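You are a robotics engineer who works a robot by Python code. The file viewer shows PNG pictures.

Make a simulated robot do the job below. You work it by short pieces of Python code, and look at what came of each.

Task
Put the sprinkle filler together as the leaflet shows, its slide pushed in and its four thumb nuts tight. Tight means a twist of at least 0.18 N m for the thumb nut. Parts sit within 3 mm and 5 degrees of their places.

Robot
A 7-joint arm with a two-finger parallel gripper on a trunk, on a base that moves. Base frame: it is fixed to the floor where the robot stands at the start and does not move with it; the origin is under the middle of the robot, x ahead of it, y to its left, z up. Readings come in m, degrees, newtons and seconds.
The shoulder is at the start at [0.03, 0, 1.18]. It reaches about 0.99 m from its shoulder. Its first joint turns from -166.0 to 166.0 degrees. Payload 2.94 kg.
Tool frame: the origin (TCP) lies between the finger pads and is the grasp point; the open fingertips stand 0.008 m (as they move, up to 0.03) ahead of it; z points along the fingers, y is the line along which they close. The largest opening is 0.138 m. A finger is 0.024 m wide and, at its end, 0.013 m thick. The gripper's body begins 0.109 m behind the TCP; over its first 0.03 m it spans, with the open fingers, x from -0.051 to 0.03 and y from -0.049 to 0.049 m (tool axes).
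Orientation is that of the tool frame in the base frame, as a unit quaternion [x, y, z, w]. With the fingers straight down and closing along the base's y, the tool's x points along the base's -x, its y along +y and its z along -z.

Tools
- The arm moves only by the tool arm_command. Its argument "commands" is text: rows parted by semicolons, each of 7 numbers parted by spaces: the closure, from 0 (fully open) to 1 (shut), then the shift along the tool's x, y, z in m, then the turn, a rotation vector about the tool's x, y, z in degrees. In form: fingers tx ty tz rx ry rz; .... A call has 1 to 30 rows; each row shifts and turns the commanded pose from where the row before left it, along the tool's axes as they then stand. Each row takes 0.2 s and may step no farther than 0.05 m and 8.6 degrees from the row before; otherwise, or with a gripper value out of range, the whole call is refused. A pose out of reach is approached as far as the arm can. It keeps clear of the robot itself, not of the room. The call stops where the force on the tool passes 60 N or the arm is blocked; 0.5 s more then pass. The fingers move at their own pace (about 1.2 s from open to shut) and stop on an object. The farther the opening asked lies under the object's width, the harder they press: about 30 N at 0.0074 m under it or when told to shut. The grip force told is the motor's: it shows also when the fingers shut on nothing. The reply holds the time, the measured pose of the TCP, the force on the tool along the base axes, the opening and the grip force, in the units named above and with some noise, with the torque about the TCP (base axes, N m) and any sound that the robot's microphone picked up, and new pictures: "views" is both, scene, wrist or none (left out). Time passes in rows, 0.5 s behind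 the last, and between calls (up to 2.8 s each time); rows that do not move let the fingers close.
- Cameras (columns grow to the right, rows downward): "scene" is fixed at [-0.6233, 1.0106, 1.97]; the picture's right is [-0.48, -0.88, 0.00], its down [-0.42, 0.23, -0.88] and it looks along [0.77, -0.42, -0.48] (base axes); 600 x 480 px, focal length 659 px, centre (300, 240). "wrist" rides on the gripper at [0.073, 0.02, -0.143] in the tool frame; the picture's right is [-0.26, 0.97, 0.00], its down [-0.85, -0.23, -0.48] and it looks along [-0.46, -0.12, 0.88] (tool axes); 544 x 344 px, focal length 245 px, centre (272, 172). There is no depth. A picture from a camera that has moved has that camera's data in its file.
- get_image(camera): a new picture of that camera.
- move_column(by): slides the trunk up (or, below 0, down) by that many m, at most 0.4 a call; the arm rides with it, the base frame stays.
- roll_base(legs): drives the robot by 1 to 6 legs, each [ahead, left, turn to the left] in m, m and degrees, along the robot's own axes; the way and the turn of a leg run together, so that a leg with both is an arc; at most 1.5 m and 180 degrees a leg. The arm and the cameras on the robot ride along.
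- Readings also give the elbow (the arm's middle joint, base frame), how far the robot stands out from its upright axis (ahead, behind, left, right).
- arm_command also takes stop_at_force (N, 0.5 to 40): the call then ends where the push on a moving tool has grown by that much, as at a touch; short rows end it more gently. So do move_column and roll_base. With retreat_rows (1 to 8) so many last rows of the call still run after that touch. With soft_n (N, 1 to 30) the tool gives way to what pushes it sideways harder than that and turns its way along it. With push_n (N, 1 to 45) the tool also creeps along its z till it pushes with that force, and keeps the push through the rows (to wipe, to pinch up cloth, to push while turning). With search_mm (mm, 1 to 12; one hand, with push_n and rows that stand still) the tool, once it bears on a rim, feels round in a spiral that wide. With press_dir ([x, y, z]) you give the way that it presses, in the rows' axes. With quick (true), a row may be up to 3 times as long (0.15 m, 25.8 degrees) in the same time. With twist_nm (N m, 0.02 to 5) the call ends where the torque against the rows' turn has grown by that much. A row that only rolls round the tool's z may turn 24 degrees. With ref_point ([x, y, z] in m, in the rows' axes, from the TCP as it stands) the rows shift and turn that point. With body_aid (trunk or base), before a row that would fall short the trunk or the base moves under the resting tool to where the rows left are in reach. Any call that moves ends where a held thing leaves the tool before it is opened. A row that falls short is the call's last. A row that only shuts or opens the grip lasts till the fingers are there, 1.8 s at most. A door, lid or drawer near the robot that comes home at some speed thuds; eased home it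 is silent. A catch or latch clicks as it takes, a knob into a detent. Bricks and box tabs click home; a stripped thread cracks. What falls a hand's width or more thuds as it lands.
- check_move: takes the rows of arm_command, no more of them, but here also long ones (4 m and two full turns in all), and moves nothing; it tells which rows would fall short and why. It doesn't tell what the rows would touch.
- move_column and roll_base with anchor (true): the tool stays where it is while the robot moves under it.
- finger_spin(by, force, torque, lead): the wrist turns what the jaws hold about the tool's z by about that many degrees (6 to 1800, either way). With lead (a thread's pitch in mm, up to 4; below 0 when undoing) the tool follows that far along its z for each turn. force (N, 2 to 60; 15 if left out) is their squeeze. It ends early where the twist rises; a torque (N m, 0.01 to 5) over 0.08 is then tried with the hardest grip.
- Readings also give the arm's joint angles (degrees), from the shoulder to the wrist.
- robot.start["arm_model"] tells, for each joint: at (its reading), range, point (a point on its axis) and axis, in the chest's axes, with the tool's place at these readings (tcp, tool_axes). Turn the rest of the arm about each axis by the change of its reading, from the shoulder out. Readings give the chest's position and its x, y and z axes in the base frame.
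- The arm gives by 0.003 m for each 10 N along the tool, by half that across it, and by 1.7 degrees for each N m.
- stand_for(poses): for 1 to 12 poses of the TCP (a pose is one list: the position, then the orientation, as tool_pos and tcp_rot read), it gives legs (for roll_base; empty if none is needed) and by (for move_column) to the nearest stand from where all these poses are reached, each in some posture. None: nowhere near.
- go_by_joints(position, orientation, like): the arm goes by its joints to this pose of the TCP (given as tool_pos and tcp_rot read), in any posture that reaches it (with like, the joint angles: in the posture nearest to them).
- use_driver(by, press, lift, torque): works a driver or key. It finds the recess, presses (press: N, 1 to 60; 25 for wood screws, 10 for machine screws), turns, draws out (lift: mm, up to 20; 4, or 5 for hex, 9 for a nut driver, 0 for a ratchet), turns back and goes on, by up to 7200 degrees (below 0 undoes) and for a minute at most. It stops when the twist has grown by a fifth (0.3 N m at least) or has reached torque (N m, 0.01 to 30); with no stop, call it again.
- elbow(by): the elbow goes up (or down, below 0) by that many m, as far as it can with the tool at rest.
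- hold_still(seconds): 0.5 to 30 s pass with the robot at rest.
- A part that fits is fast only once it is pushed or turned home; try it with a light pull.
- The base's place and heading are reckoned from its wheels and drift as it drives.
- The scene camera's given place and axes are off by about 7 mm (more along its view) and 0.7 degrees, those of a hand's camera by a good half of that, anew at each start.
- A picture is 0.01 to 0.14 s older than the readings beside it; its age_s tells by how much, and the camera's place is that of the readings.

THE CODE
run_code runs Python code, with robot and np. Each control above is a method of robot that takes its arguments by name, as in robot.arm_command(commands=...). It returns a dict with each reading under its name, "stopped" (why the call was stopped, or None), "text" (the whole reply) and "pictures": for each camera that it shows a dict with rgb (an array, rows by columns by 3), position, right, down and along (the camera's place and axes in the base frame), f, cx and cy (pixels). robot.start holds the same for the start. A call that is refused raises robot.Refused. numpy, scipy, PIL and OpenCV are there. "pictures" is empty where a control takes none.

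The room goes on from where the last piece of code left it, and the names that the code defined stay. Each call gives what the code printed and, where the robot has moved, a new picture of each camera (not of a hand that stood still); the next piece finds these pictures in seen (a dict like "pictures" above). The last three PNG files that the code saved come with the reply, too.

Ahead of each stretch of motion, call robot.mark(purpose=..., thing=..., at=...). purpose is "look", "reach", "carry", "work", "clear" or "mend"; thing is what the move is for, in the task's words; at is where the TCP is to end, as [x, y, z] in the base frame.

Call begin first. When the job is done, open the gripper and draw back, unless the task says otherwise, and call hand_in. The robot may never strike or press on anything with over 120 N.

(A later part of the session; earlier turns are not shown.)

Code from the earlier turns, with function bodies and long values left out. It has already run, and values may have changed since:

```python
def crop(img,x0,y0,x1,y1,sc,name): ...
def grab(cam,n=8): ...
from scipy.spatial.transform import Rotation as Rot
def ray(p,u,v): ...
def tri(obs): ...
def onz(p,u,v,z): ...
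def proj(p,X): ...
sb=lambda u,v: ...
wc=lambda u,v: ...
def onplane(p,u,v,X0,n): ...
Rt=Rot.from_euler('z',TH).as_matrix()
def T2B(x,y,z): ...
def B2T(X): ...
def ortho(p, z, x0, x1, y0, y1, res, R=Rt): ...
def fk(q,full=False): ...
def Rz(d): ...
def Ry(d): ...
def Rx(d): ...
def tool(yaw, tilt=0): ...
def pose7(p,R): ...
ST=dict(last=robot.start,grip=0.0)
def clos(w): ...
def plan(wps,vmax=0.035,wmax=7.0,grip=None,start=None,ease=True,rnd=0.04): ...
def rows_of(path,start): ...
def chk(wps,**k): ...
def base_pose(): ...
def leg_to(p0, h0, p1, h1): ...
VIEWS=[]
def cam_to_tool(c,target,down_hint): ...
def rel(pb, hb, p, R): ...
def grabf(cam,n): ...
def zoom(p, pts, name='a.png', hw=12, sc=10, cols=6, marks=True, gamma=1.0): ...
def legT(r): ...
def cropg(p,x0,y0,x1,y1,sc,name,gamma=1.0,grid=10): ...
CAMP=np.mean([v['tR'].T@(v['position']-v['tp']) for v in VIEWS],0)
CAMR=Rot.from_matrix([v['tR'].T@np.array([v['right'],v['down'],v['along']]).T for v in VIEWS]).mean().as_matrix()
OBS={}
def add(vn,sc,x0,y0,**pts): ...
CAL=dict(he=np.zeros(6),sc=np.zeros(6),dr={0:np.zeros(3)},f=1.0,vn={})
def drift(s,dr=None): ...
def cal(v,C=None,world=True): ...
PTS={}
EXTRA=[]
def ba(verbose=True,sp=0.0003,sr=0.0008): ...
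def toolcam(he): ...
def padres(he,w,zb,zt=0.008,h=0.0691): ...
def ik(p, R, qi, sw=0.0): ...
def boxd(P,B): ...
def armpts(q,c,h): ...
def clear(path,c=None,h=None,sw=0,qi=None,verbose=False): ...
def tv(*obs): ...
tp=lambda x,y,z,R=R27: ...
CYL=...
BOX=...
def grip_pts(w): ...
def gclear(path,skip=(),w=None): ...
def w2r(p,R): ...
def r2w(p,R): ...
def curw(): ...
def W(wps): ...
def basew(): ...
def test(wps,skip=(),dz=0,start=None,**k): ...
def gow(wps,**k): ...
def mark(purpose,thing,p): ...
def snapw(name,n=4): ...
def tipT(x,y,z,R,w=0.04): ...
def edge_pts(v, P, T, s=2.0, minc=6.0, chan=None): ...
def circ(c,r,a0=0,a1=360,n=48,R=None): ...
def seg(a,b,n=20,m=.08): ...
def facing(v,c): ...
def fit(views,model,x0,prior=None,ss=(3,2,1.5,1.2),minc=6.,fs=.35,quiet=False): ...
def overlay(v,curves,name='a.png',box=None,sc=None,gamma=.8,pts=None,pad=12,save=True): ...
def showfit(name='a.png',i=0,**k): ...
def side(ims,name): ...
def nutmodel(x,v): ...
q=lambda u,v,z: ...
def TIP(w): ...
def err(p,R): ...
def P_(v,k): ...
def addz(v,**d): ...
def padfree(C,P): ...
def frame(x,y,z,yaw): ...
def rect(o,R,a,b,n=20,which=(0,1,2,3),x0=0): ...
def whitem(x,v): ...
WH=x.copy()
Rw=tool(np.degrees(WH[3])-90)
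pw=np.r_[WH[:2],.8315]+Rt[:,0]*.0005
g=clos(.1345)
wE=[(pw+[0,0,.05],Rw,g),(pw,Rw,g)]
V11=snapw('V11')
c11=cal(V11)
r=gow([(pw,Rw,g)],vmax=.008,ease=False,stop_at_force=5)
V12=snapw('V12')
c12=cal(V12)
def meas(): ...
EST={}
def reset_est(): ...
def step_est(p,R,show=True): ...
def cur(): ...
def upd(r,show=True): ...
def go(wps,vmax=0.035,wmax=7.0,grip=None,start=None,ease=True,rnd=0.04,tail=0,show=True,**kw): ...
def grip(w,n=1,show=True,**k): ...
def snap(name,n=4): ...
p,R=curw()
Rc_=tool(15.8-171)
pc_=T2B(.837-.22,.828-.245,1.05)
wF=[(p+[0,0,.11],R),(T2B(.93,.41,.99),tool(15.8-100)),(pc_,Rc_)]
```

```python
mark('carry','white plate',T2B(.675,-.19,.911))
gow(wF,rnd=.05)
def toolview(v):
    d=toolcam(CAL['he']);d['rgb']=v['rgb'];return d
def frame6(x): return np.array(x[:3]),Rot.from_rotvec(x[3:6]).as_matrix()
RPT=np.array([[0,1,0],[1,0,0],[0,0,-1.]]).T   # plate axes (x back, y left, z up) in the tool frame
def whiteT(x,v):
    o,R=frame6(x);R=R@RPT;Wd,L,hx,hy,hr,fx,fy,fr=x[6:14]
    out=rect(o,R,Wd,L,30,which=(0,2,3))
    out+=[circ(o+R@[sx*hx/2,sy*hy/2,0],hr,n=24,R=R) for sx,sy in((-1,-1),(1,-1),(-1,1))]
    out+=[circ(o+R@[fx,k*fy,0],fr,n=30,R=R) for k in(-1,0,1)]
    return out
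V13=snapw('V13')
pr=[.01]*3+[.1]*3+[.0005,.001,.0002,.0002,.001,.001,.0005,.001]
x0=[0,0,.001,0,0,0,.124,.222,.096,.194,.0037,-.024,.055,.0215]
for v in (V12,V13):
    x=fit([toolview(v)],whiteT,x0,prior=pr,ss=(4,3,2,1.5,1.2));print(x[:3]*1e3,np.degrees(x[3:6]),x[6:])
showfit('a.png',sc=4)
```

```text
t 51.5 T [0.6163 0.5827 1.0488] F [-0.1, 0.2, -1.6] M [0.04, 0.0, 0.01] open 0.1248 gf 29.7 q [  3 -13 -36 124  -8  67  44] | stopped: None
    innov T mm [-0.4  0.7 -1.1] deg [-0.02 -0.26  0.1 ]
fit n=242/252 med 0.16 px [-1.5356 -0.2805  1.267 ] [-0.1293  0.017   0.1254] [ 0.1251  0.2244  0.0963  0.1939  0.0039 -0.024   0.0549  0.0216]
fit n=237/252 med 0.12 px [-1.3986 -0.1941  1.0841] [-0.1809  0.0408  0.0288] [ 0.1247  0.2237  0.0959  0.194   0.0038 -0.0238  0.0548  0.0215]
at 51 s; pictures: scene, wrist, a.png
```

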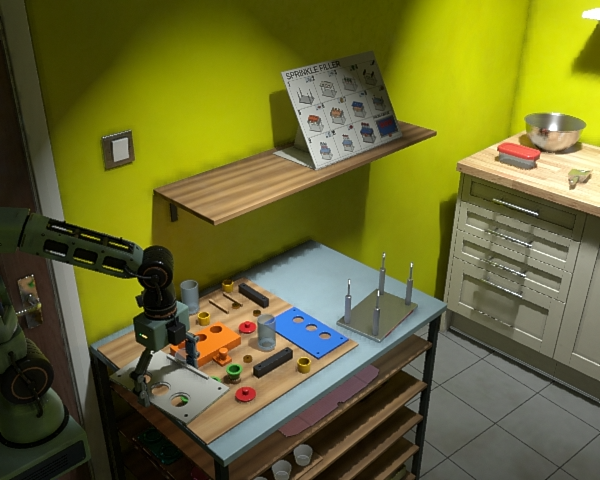

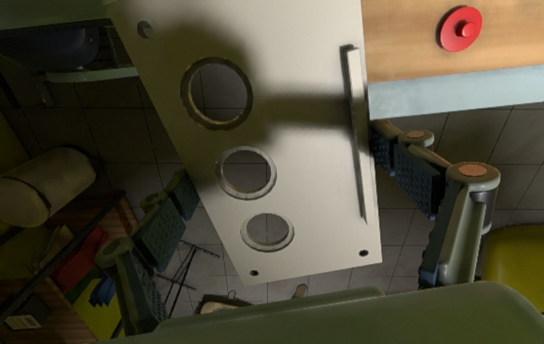

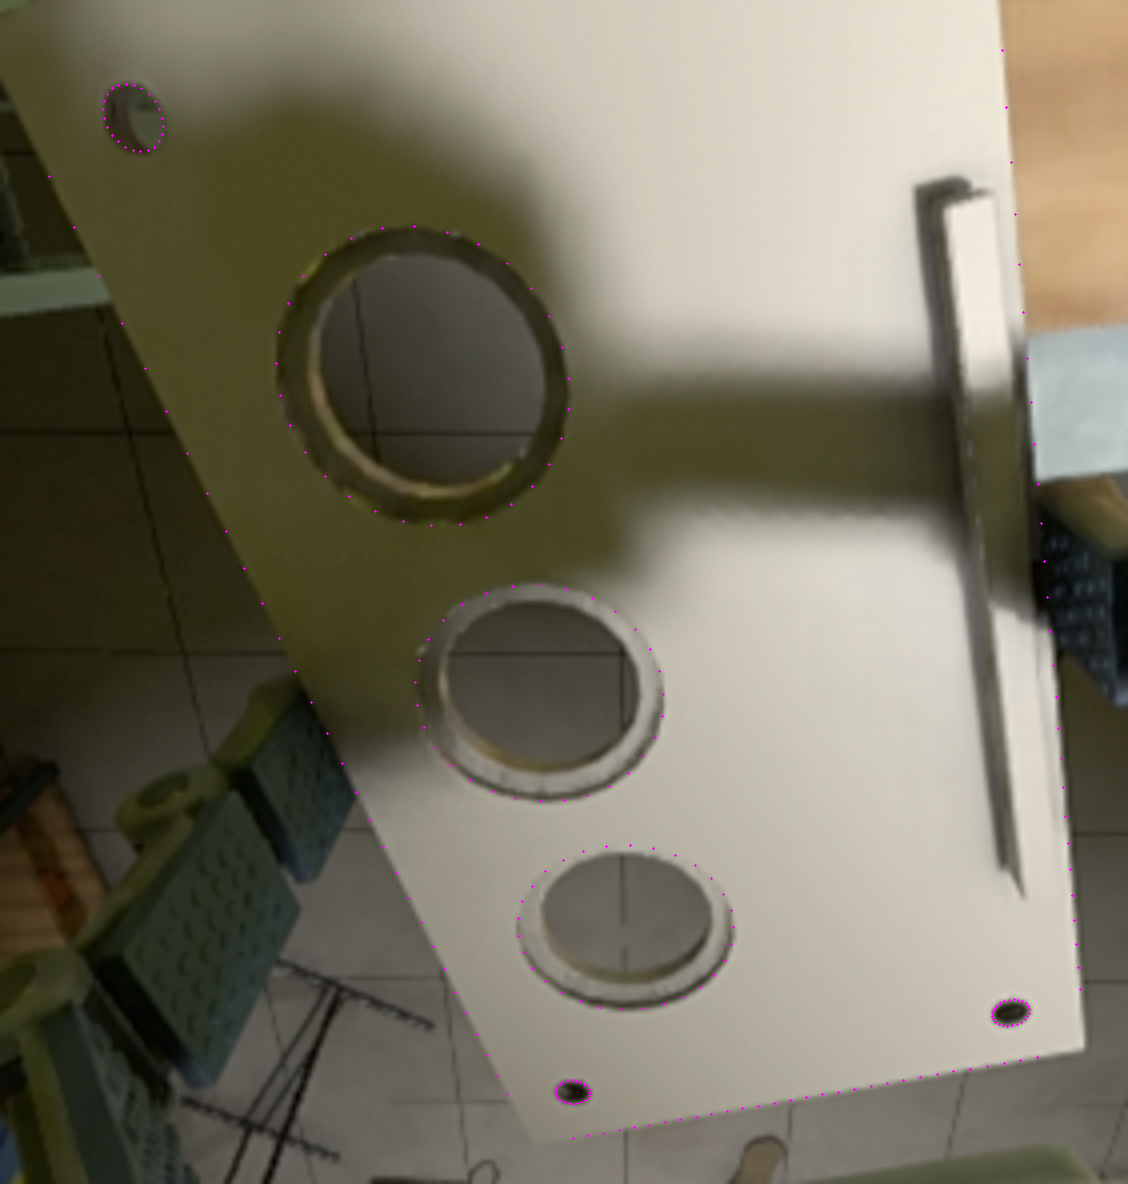

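```python
WT=x.copy()
c,h=base_pose();print(B2T(c),h)
p2=T2B(.563,.845,0);p1=T2B(.235,.517,0);p0=T2B(.252,.10,0)
legs=[leg_to(c,h,p2,-74.2),leg_to(p2,-74.2,p1,15.8),leg_to(p1,15.8,p0,15.8)];print(legs)
r=upd(robot.roll_base(legs=legs));print(r['stands out'],B2T(base_pose()[0]),base_pose()[1])
ST['stand']=4;CAL['dr'][4]=np.zeros(3);reset_est()
V14=snapw('V14',6);crop(V14['rgb'],0,0,544,344,3,'a.png')
```

```text
[0.832  0.8268 1.0716] -74.43080417100575
[[-0.0176, -0.269, 0.23], [-0.0, -0.5152, 90.0], [0.017, -0.417, 0.0]]
t 63.6 T [ 0.4985 -0.1135  1.0493] F [-0.9, -0.7, -2.2] M [0.0, 0.0, -0.01] open 0.1248 gf 29.6 q [ -4 -14 -42 124 -10  68  47] | stopped: None
    cut short: leg 2
[0.331, 0.283, 0.283, 0.283] [0.2515 0.1003 1.0693] 16.122469776266072
at 64 s; pictures: scene, wrist, a.png
```

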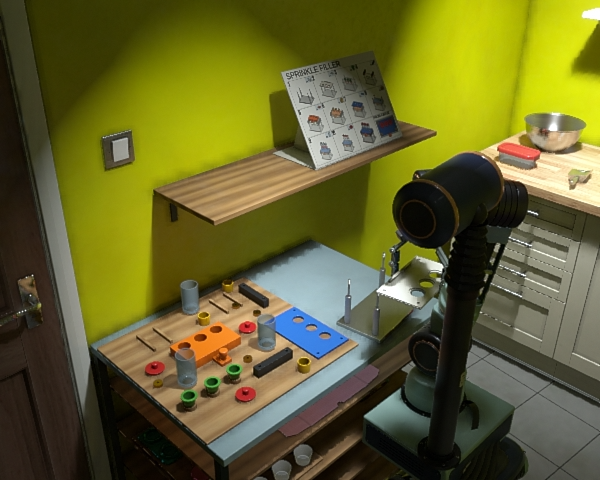

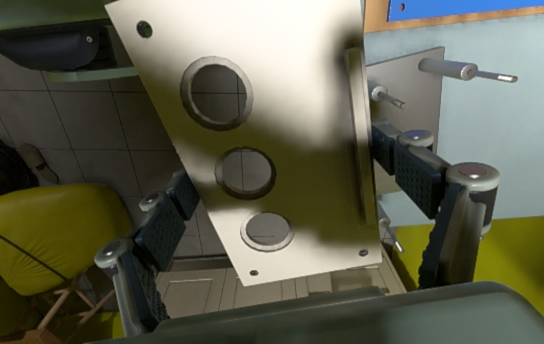

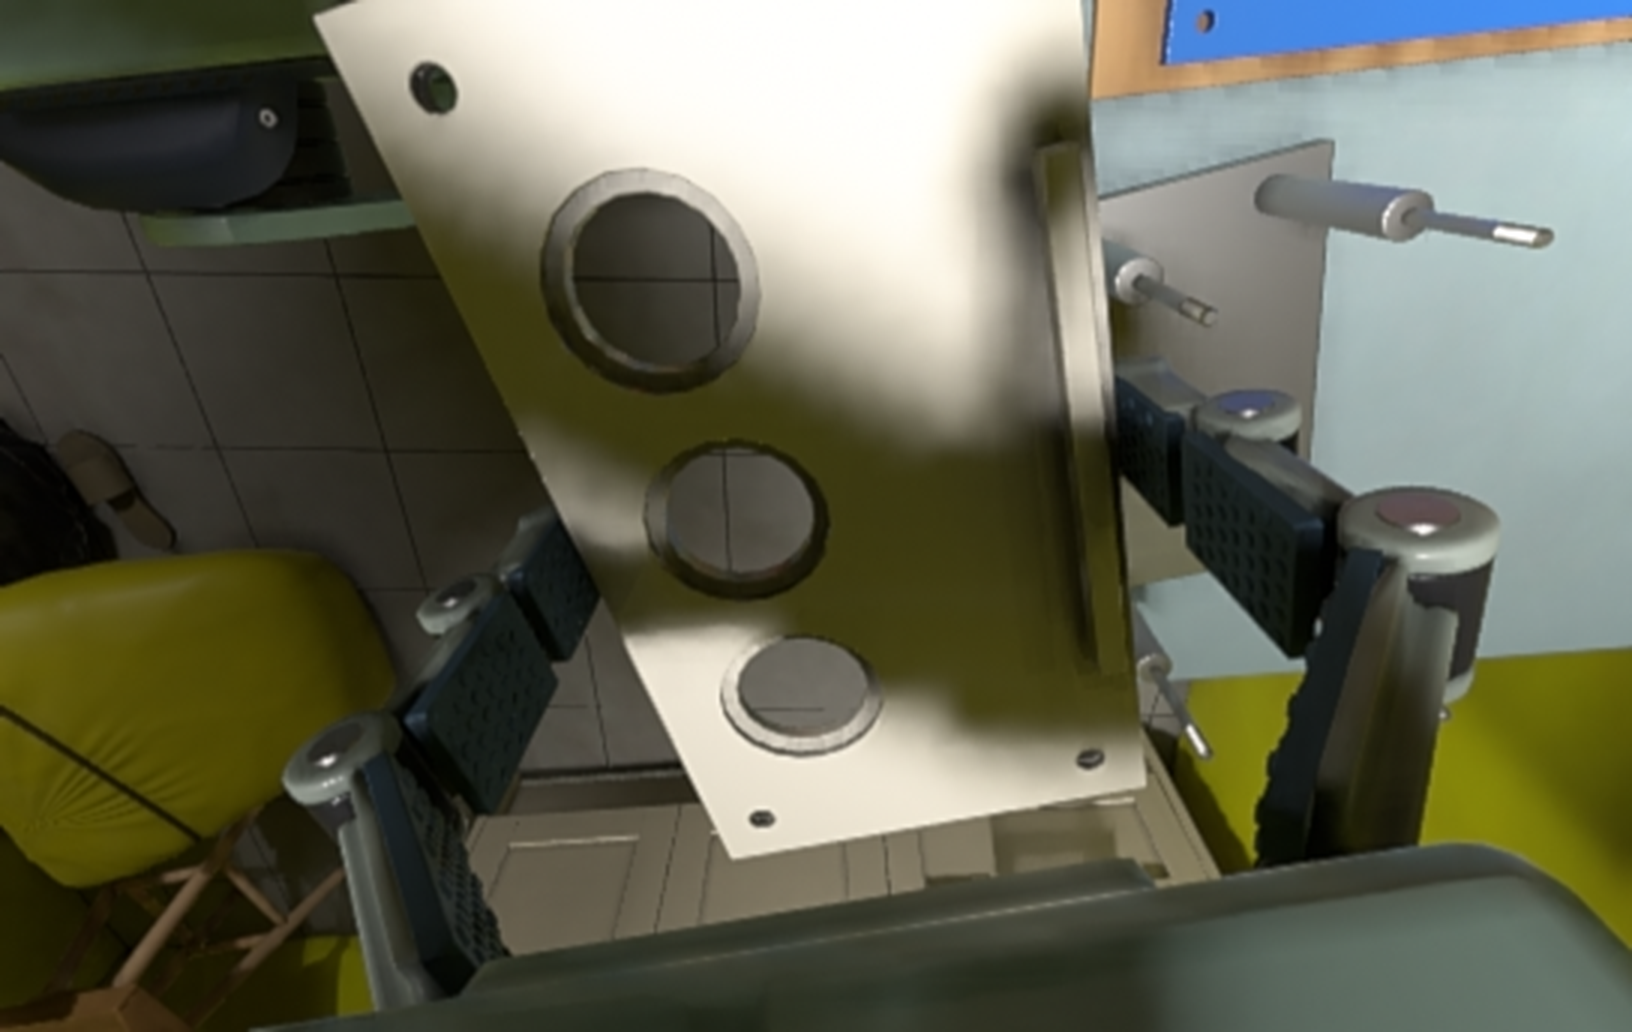

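```python
cropg(V14,360,0,530,120,9,'a.png',.8);cropg(V14,365,185,495,265,11,'b.png',.8)
```

```text
at 64 s; pictures: a.png, b.png
```

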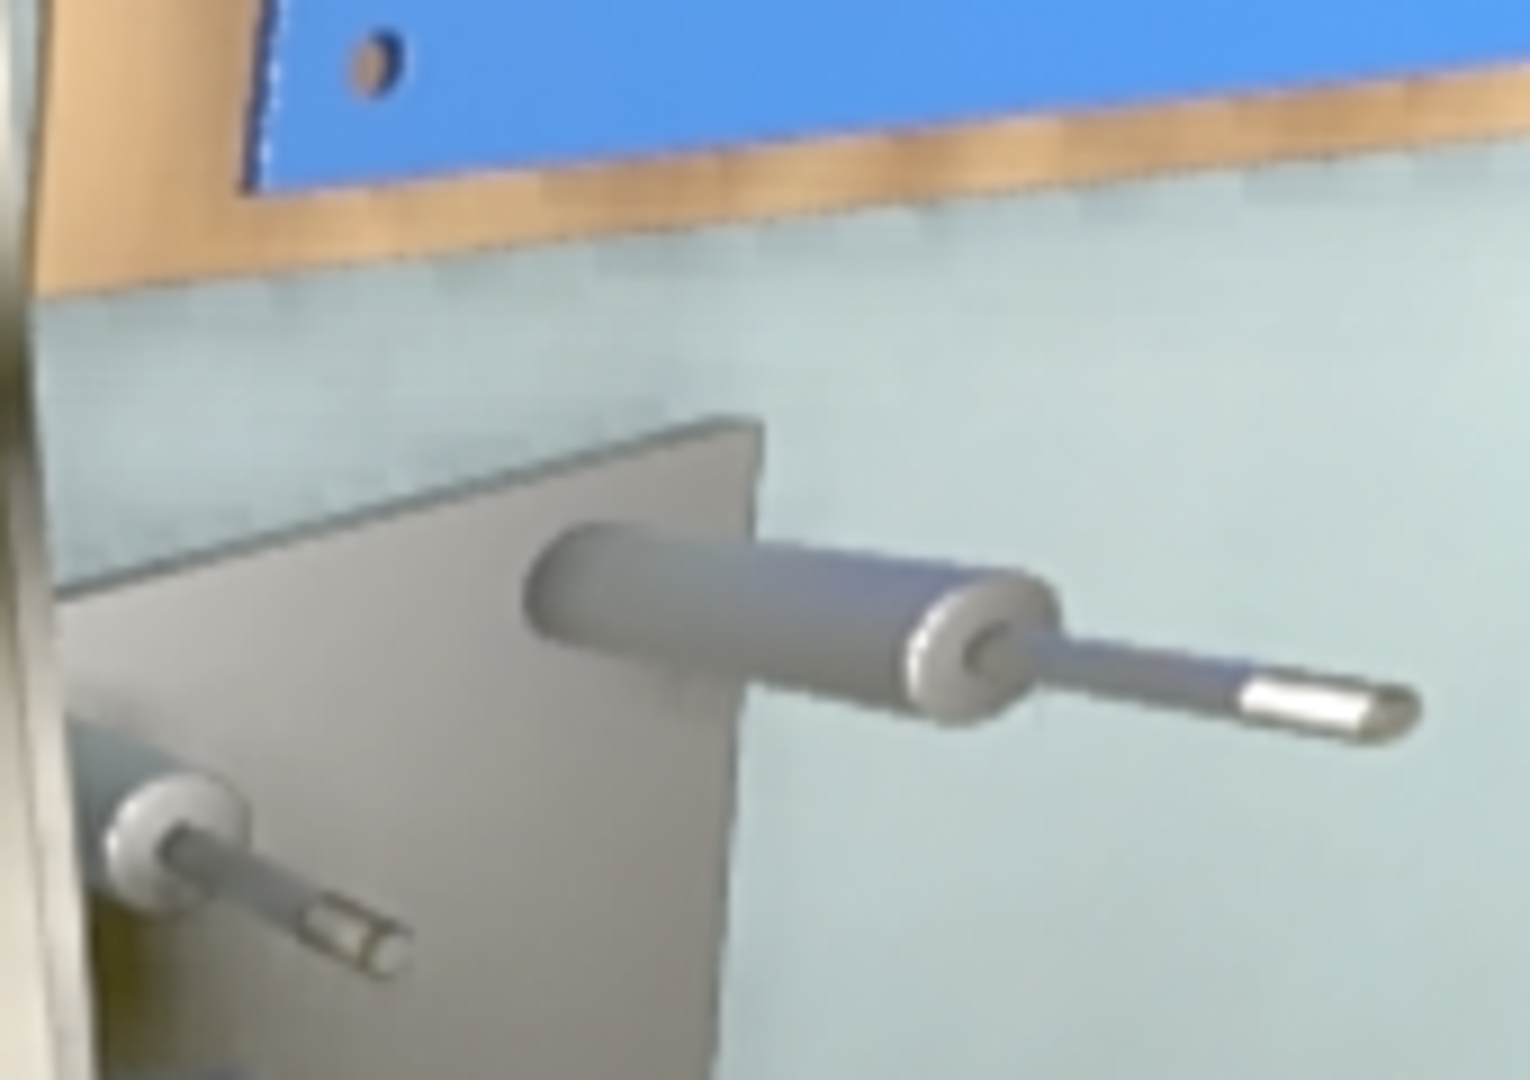

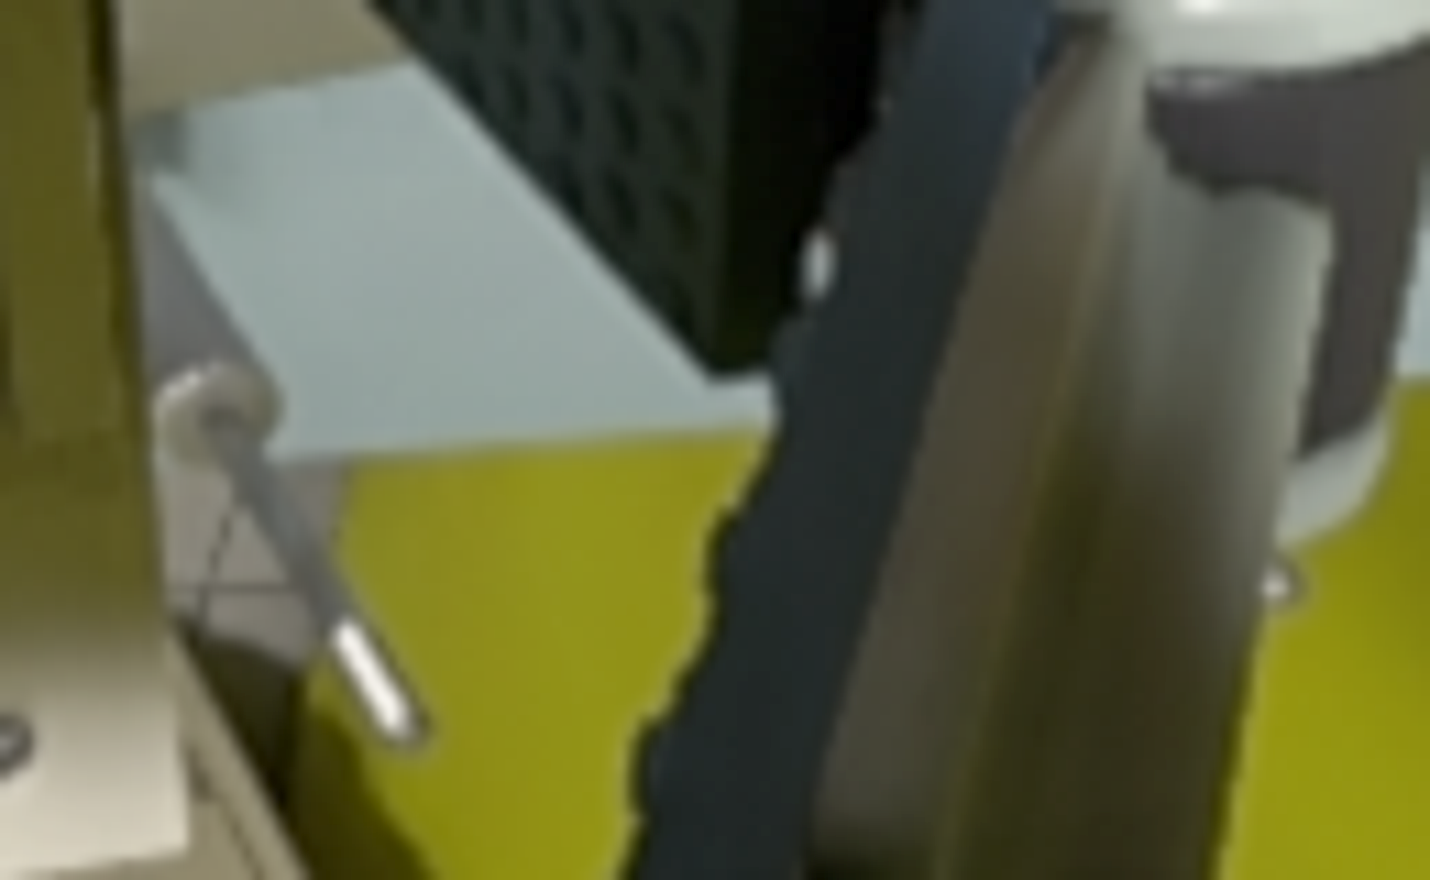

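```python
add('V14',9,360,0,At=(1394,714),Bt=(394,958),As=(983,646),Bs=(179,842),bh2=(379,64),bc1=(263,194),pcA=(764,428))
add('V14',11,365,185,Dt=(410,733),Ct=(1283,588),Ds=(217,413))
add('V2',3,0,0,Ds=(352,332),Cs=(492,522),As=(892,359));add('V1',3,0,0,Ds=(479,319),Cs=(577,472),As=(890,339));add('V3',3,0,0,Bs=(28,341),As=(203,528));add('V5',3,0,0,As=(423,838),Bs=(292,866))
add('W0',4,200,60,Ds=(254,688),Cs=(366,790),As=(679,613),Bs=(575,485))
OBS.pop(('V1','Bt'))
def rigid(C,P):
    A,B,Cc,D=[P[k+'t'] for k in 'ABCD'];o=(A+B+Cc+D)/4;ey=(A+B-Cc-D);ey[2]=0;ey/=np.linalg.norm(ey);ex=np.array([ey[1],-ey[0],0]);zs=np.mean([P[k+'s'][2] for k in 'ABCD']);out=[]
    for k,sx,sy in (('A',1,1),('B',-1,1),('C',1,-1),('D',-1,-1)):
        X=o+ex*sx*.048+ey*sy*.097;out+=[P[k+'t']-X,P[k+'s']-np.r_[X[:2],zs]]
    return np.concatenate(out)/.0002
EXTRA[:]=EXTRA[:2]+[rigid]
ba(sp=.0005,sr=.001)
print(CAL['vn']['V14'])
for k in('At','Bt','Ct','Dt','As','pcA','bc1','sLb'): print(k,B2T(PTS[k]))
ROD={'A':(1,1),'B':(-1,1),'C':(1,-1),'D':(-1,-1)}
def asm0():
    A,B,Cc,D=[PTS[k+'t'] for k in 'ABCD'];o=(A+B+Cc+D)/4;ey=A+B-Cc-D;return o,np.arctan2(-ey[0],ey[1])
def silh(v,c,r,z0,z1,n=12):
    f=np.radians(facing(v,c));d=np.hypot(*(v['position']-c)[:2]);a=np.arccos(r/d)
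    return [seg([c[0]+r*np.cos(f+s*a),c[1]+r*np.sin(f+s*a),z0],[c[0]+r*np.cos(f+s*a),c[1]+r*np.sin(f+s*a),z1],n) for s in(-1,1)]
def rodm(x,v,which='ABD'):
    o,R=frame(*x[:4]);out=[]
    for k in which:
        sx,sy=ROD[k];c=o+R@[sx*.048,sy*.097,0];f=facing(v,c)
        out+=silh(v,c,x[6],c[2]-x[4]+.012,c[2]-.001,24)+[circ(c,x[6],f+100,f+260,8),circ(c-[0,0,x[4]],x[5],f-140,f+140,24)]
    return out
o,yaw=asm0();print(B2T(o),np.degrees(yaw),o[2]-PTS['As'][2])
c14=cal(V14);x=fit([c14],rodm,[*o,yaw,o[2]-PTS['As'][2],.008,.003],prior=[.002,.002,.001,.02,.001,.001,.0005],ss=(1.5,1.2,1,1));print(B2T(x[:3]),np.degrees(x[3]),x[4:]);showfit('a.png',sc=6)
```

```text
he mm [ 0.7082 -3.2117 -4.0342] +- [0.235  0.254  0.5363] deg [-0.0834 -0.341  -0.0018] +- [0.0569 0.0641 0.0655]
sc [  1.5459  -0.9419 -13.1511] [ 0.381   0.2388 -0.273 ]
drift 1 [ 0.1919 -0.0398] -0.04959012724030243
drift 2 [2.2513 0.1746] 0.047949364451992674
drift 3 [-3.524  -1.0503] -0.516874708537663
drift 4 [-3.4705 -2.022 ] -0.6496993788845284
S0 44 rms 0.4 [('r1a', 1.0), ('bc3', 1.1)]
V1 30 rms 0.3 [('As', 0.8)]
V10 20 rms 0.38 [('n3', 1.0)]
V14 10 rms 0.45 [('Bt', 0.9)]
V2 27 rms 0.44 [('Dt', 0.8), ('Bt', 0.9), ('Cs', 1.3)]
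V3 34 rms 0.38 [('bc4', 0.8), ('Bs', 1.2), ('As', 0.9)]
V4 29 rms 0.37 [('oc3', 0.8), ('bc4', 0.9)]
V5 16 rms 0.4 [('bc4', 1.2)]
V6 10 rms 0.18 []
V7 11 rms 0.16 []
V9 6 rms 0.23 []
VL 1 rms 0.03 []
W0 22 rms 0.33 []
[-0.     -0.     -0.0001 -0.0003  0.0004 -0.0001]
At [ 0.7076 -0.0882  0.9636]
Bt [ 0.6126 -0.1022  0.9636]
Ct [ 0.7354 -0.2802  0.9636]
Dt [ 0.6405 -0.294   0.9636]
As [ 0.7072 -0.0881  0.9054]
pcA [ 0.7322 -0.0681  0.8127]
bc1 [ 0.6498 -0.0294  0.8156]
sLb [0.9918 0.1365 0.812 ]
[ 0.674  -0.1911  0.9636] 24.069660665284346 0.058161080082153815
fit n=223/240 med 0.13 px [ 0.6734 -0.191   0.9637] 24.207576996243073 [0.0573 0.0089 0.0029]
at 64 s; pictures: a.png
```

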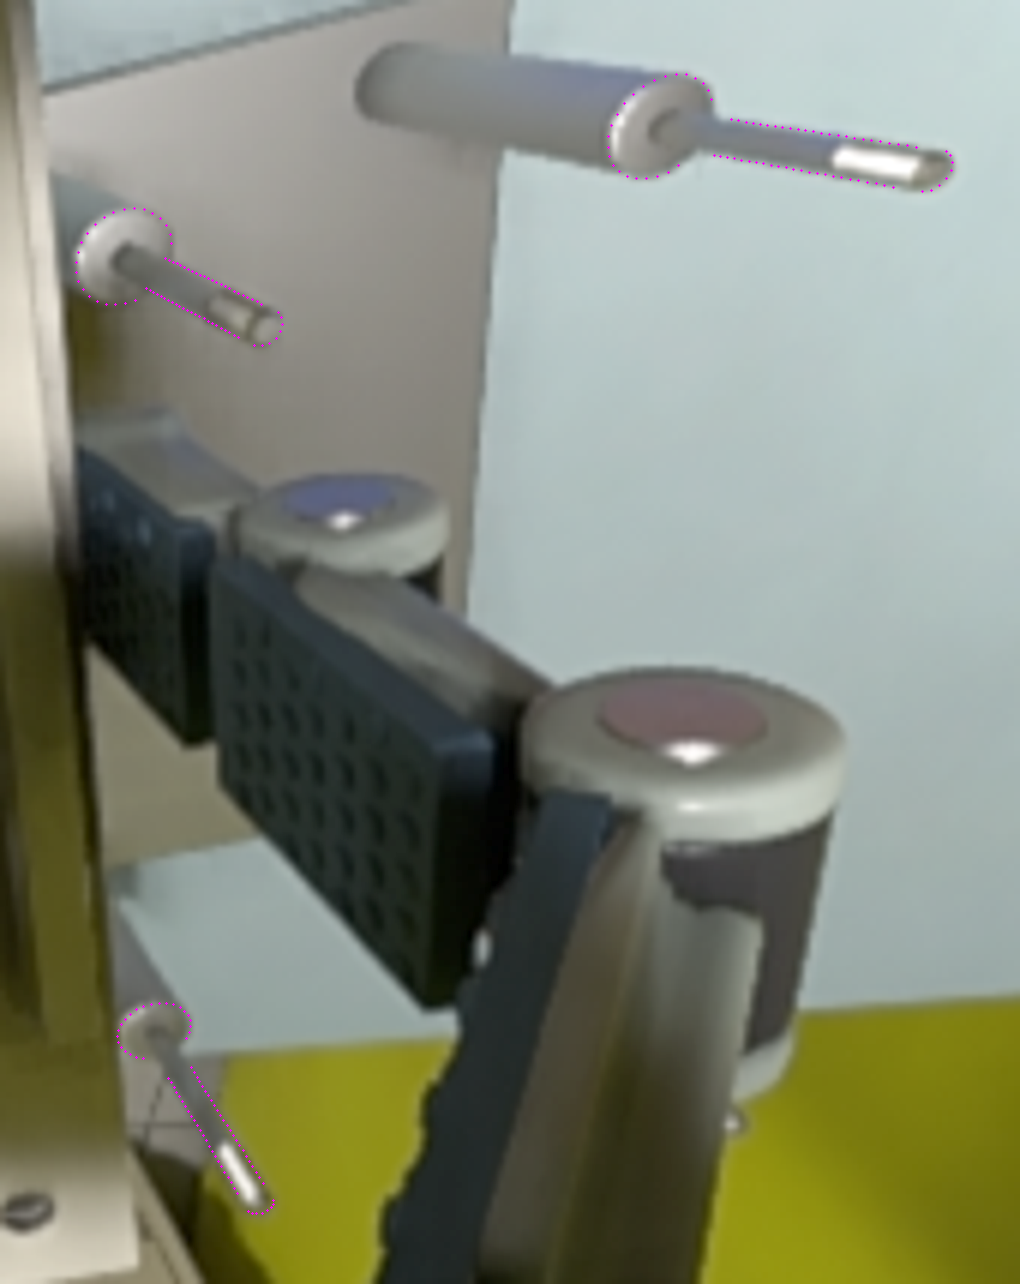

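```python
for pz in (.0003,.01):
    x=fit([c14],rodm,[*o,yaw,.0575,.009,.003],prior=[.01,.01,pz,.02,.003,.001,.0005],ss=(1.5,1.2,1,1));print(B2T(x[:3]),np.degrees(x[3]),x[4:])
ASM=dict(o=x[:3].copy(),yaw=np.degrees(x[3]))
xw=fit([toolview(V14)],whiteT,WT,prior=[.01]*3+[.1]*3+[.0005,.001,.0001,.0001,.001,.001,.0005,.001],ss=(2,1.5,1.2));xw2=xw.copy();print(xw[:3]*1e3,np.degrees(xw[3:6]),xw[6:])
def A2W(x,y,z): return np.r_[ASM['o'][:2],0]+Rz(ASM['yaw'])@np.array([x,y,z])
def W2A(p): return Rz(-ASM['yaw'])@(np.asarray(p)-np.r_[ASM['o'][:2],0])
def tool_for(oT,RT,oW,RW): R=RW@RT.T;return oW-R@oT,R
oT,RT=frame6((xw+WT)/2);RT=RT@RPT
ZT=ASM['o'][2]
ph,Rh=tool_for(oT,RT,A2W(0,0,ZT+.008+.005),Rz(ASM['yaw']))
for k in 'ABCD': CYL[k]=(*B2T(A2W(ROD[k][0]*.048,ROD[k][1]*.097,0))[:2],.004,ZT)
wG=[(ph+[0,0,.035],Rh),(ph,Rh)]
o_=test(wG,vmax=.03,rnd=.03)
```

```text
fit n=223/240 med 0.12 px [ 0.6734 -0.191   0.9637] 24.206340383679652 [0.0572 0.0089 0.0029]
fit n=223/240 med 0.12 px [ 0.6734 -0.191   0.9637] 24.207958642112725 [0.0572 0.0089 0.0029]
fit n=239/252 med 0.13 px [-1.4498 -0.2877  1.3646] [-0.0301  0.0498  0.1419] [ 0.1248  0.2244  0.096   0.1939  0.0039 -0.0238  0.055   0.0215]
10 rows; min shelf 0.141 wall 0.414  ikerr 0.0000  q4min 94 q6 61..66
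near: []
at 64 s; pictures: none, as the robot has not moved
```

```python
mark('carry','white plate',ph-[0,0,.063])
gow(wG,vmax=.03,rnd=.03,tail=1);err(ph,Rh)
V15=snapw('V15');c15=cal(V15)
overlay(c15,[circ(A2W(ROD[k][0]*.048,ROD[k][1]*.097,ZT),.003,n=16) for k in 'BCD']+rect(A2W(0,0,.8135),Rz(ASM['yaw']),.15,.224),'a.png',box=(0,0,544,344),sc=3)
```

```text
t 66.2 T [ 0.6803 -0.1907  0.9787] F [-0.3, -1.0, -1.7] M [0.03, -0.01, -0.02] open 0.1248 gf 29.6 q [  5  28 -42  96  20  64  29] | stopped: None
    innov T mm [-0.6 -1.2  1. ] deg [-0.13  0.   -0.24]
   err T mm [-0.5113 -0.9262  0.7939] deg [-0.1109  0.0046 -0.197 ]
at 66 s; pictures: scene, wrist, a.png
```

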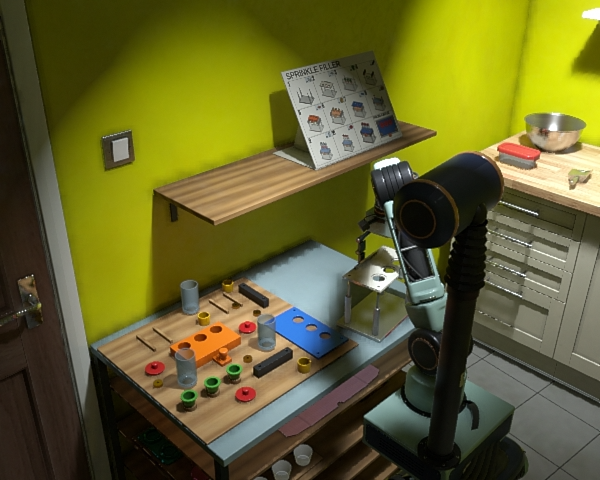

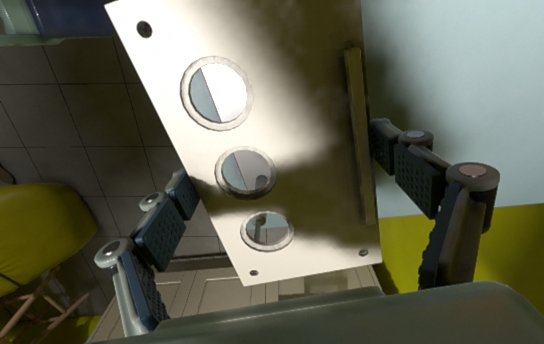

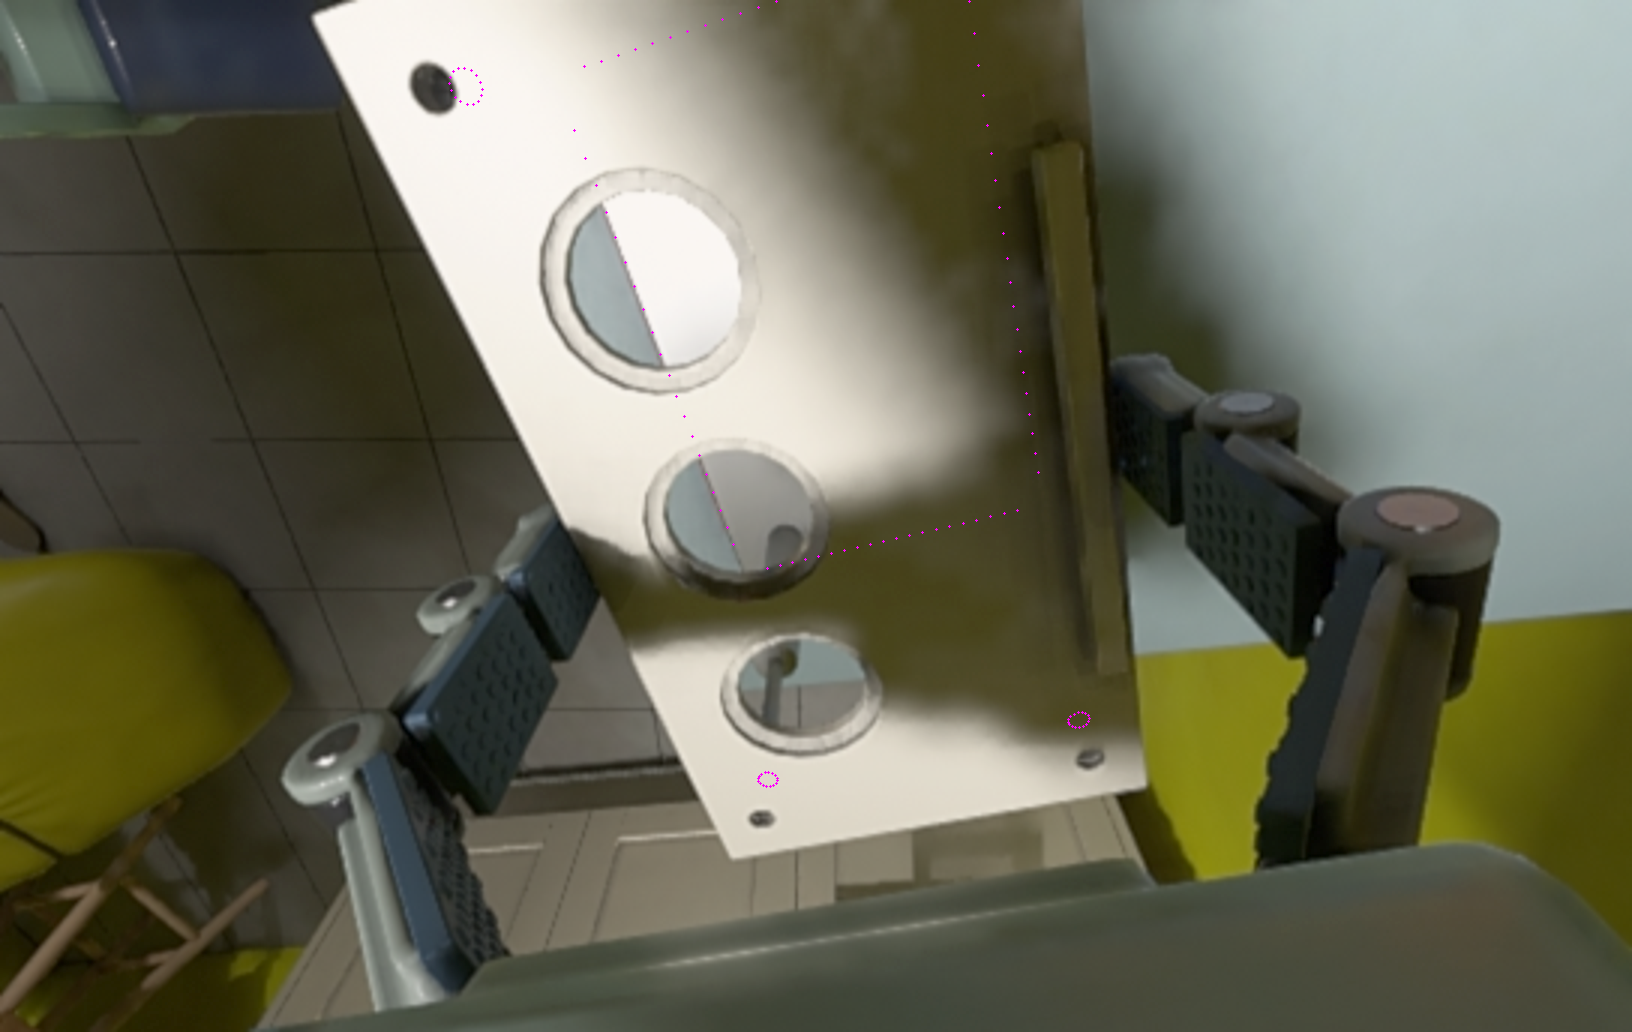

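```python
def Dm(x,v):
    c=np.array([x[0],x[1],ZT]);f=facing(v,c)
    return silh(v,c,.0029,ZT-.05,ZT-.028,16)+[circ(c-[0,0,.0572],.0089,f+70,f+290,20)]
D0=A2W(-.048,-.097,0)
overlay(c15,Dm(D0,c15)+[circ(np.r_[D0[:2],.8135],.0089)],'a.png',box=(225,140,300,260),sc=9,gamma=.6)
x=fit([c15],Dm,D0[:2],prior=[.003,.003],ss=(1.5,1.2,1));print('D seen minus model (asm axes, mm)',(W2A(np.r_[x,0])-W2A(D0))*1e3)
print('pc',W2A(PTS['pcA']),W2A(PTS['pcB']),W2A(PTS['pcD']))
def fe(x,v): return [seg(A2W(x[0]+x[1]*.05,.05,.813),A2W(x[0]-x[1]*.015,-.015,.813),14),seg(A2W(x[0]-x[1]*.07,-.07,.813),A2W(x[0]-x[1]*.115,-.115,.813),14)]
print(fit([c15],fe,[-.075,0],ss=(2,1.5,1)));showfit('b.png')
def be(x,v): return [seg(A2W(x[0]+x[1]*.11,.11,.813),A2W(x[0]+x[1]*.1,.1,.813),4),seg(A2W(x[0]+x[1]*.07,.07,.813),A2W(x[0]-x[1]*.005,-.005,.813),24)]
print(fit([c14],be,[.075,0],ss=(2,1.5,1)))
```

```text
fit n=49/52 med 0.13 px D seen minus model (asm axes, mm) [-0.9905 -0.2831  0.    ]
pc [0.0762 0.113  0.8127] [-0.073   0.1142  0.8143] [-0.0733 -0.1135  0.8139]
fit n=25/28 med 0.04 px [-0.075  -0.0034]
fit n=28/28 med 0.15 px [0.0763 0.0027]
at 66 s; pictures: a.png, b.png
```

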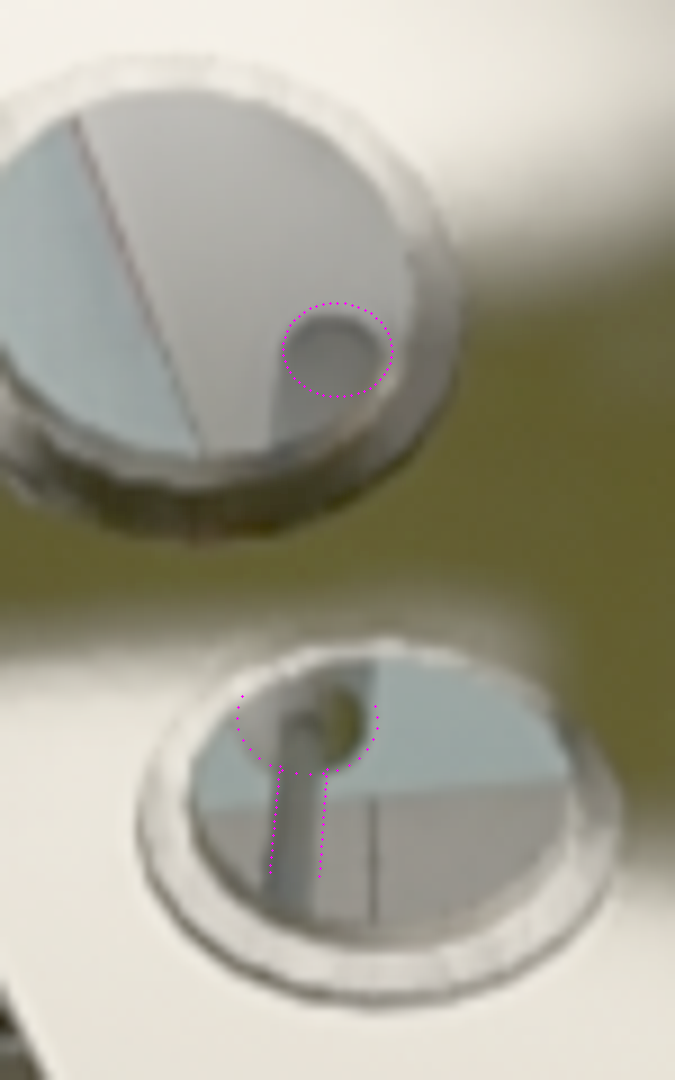

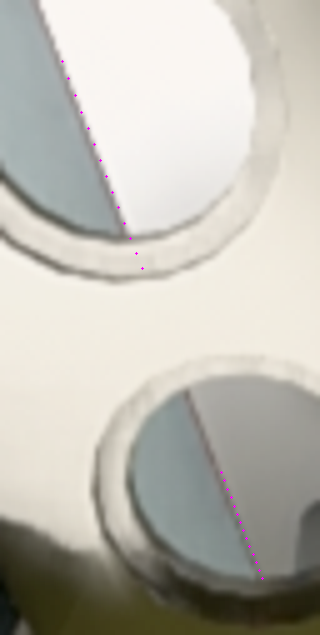

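```python
dA=Rz(ASM['yaw'])@np.array([-.0008,-.0002,0]);p1=ph+dA
r=gow([(p1-[0,0,.002],Rh),(p1-[0,0,.018],Rh)],vmax=.004,ease=False,rnd=.001,stop_at_force=4);err(p1-[0,0,.018],Rh)
V16=snapw('V16');crop(V16['rgb'],100,0,420,300,4,'a.png')
```

```text
t 67.6 T [ 0.6789 -0.1893  0.9593] F [-0.1, -0.4, -2.2] M [-0.01, -0.02, -0.01] open 0.1248 gf 29.7 q [  6  29 -41  98  21  61  28] | stopped: None
    innov T mm [-1.1  0.4 -0.6] deg [-0.04 -0.03  0.26]
   err T mm [-0.5188  0.1783 -0.2649] deg [-0.0221 -0.0131  0.1281]
at 68 s; pictures: scene, wrist, a.png
```

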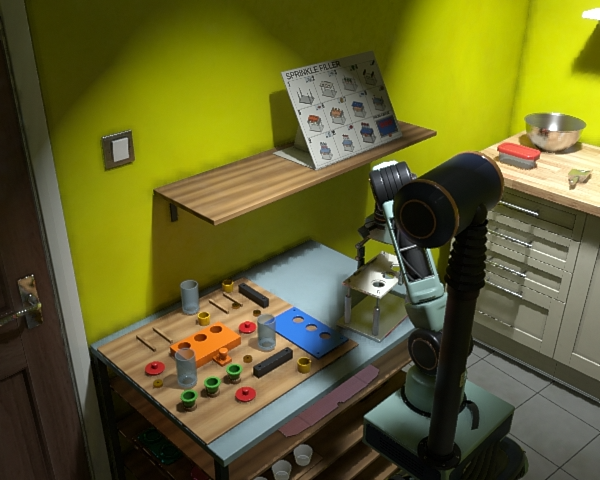

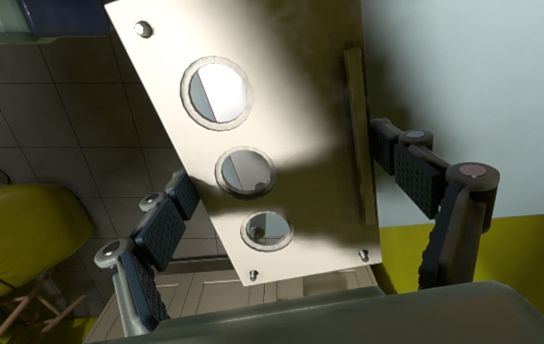

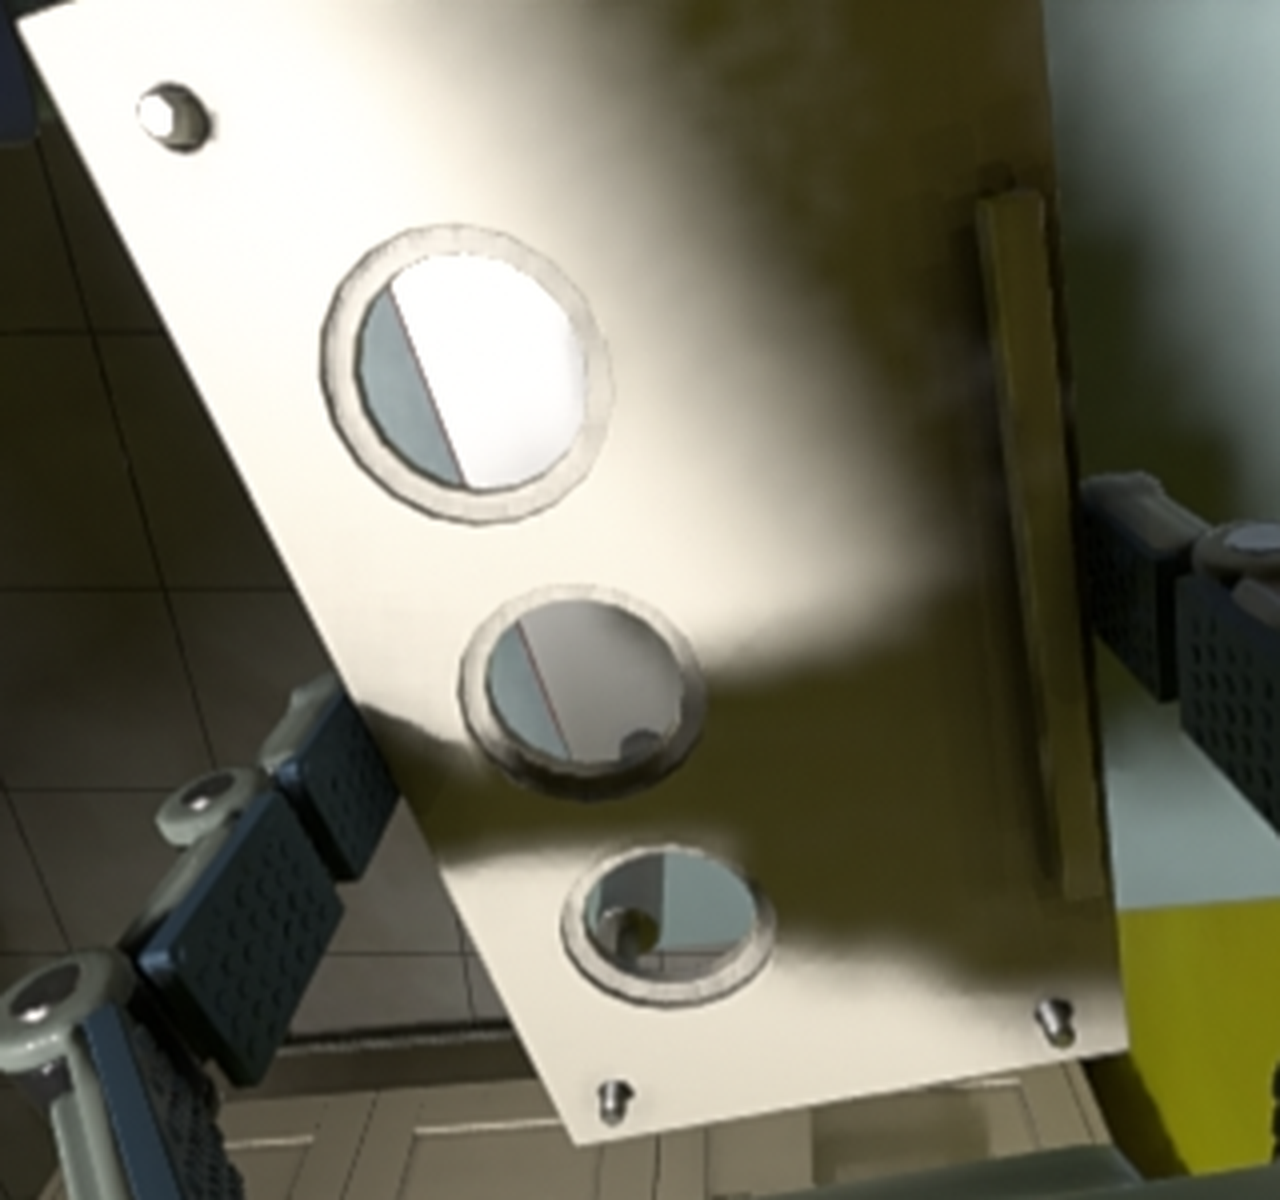

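```python
p,R=curw()
r=gow([(np.r_[p1[:2],p[2]-.048]+[-.0002,0,0],Rh)],vmax=.005,ease=False,stop_at_force=4);p,R=curw();print(W2A(p+R@oT))
V17=snapw('V17');crop(V17['rgb'],0,0,544,344,3,'a.png')
```

```text
t 70.3 T [ 0.6787 -0.1896  0.9164] F [0.2, 0.2, -2.2] M [0.0, 0.01, -0.03] open 0.1248 gf 29.9 q [  7  32 -38 101  23  56  26] | stopped: stopped in row 10: the force on the tool changed by as much as was asked; the commanded pose now lies on the row's line, as far along as the tool got
[-0.0014  0.0002  0.9148]
at 70 s; pictures: scene, wrist, a.png
```

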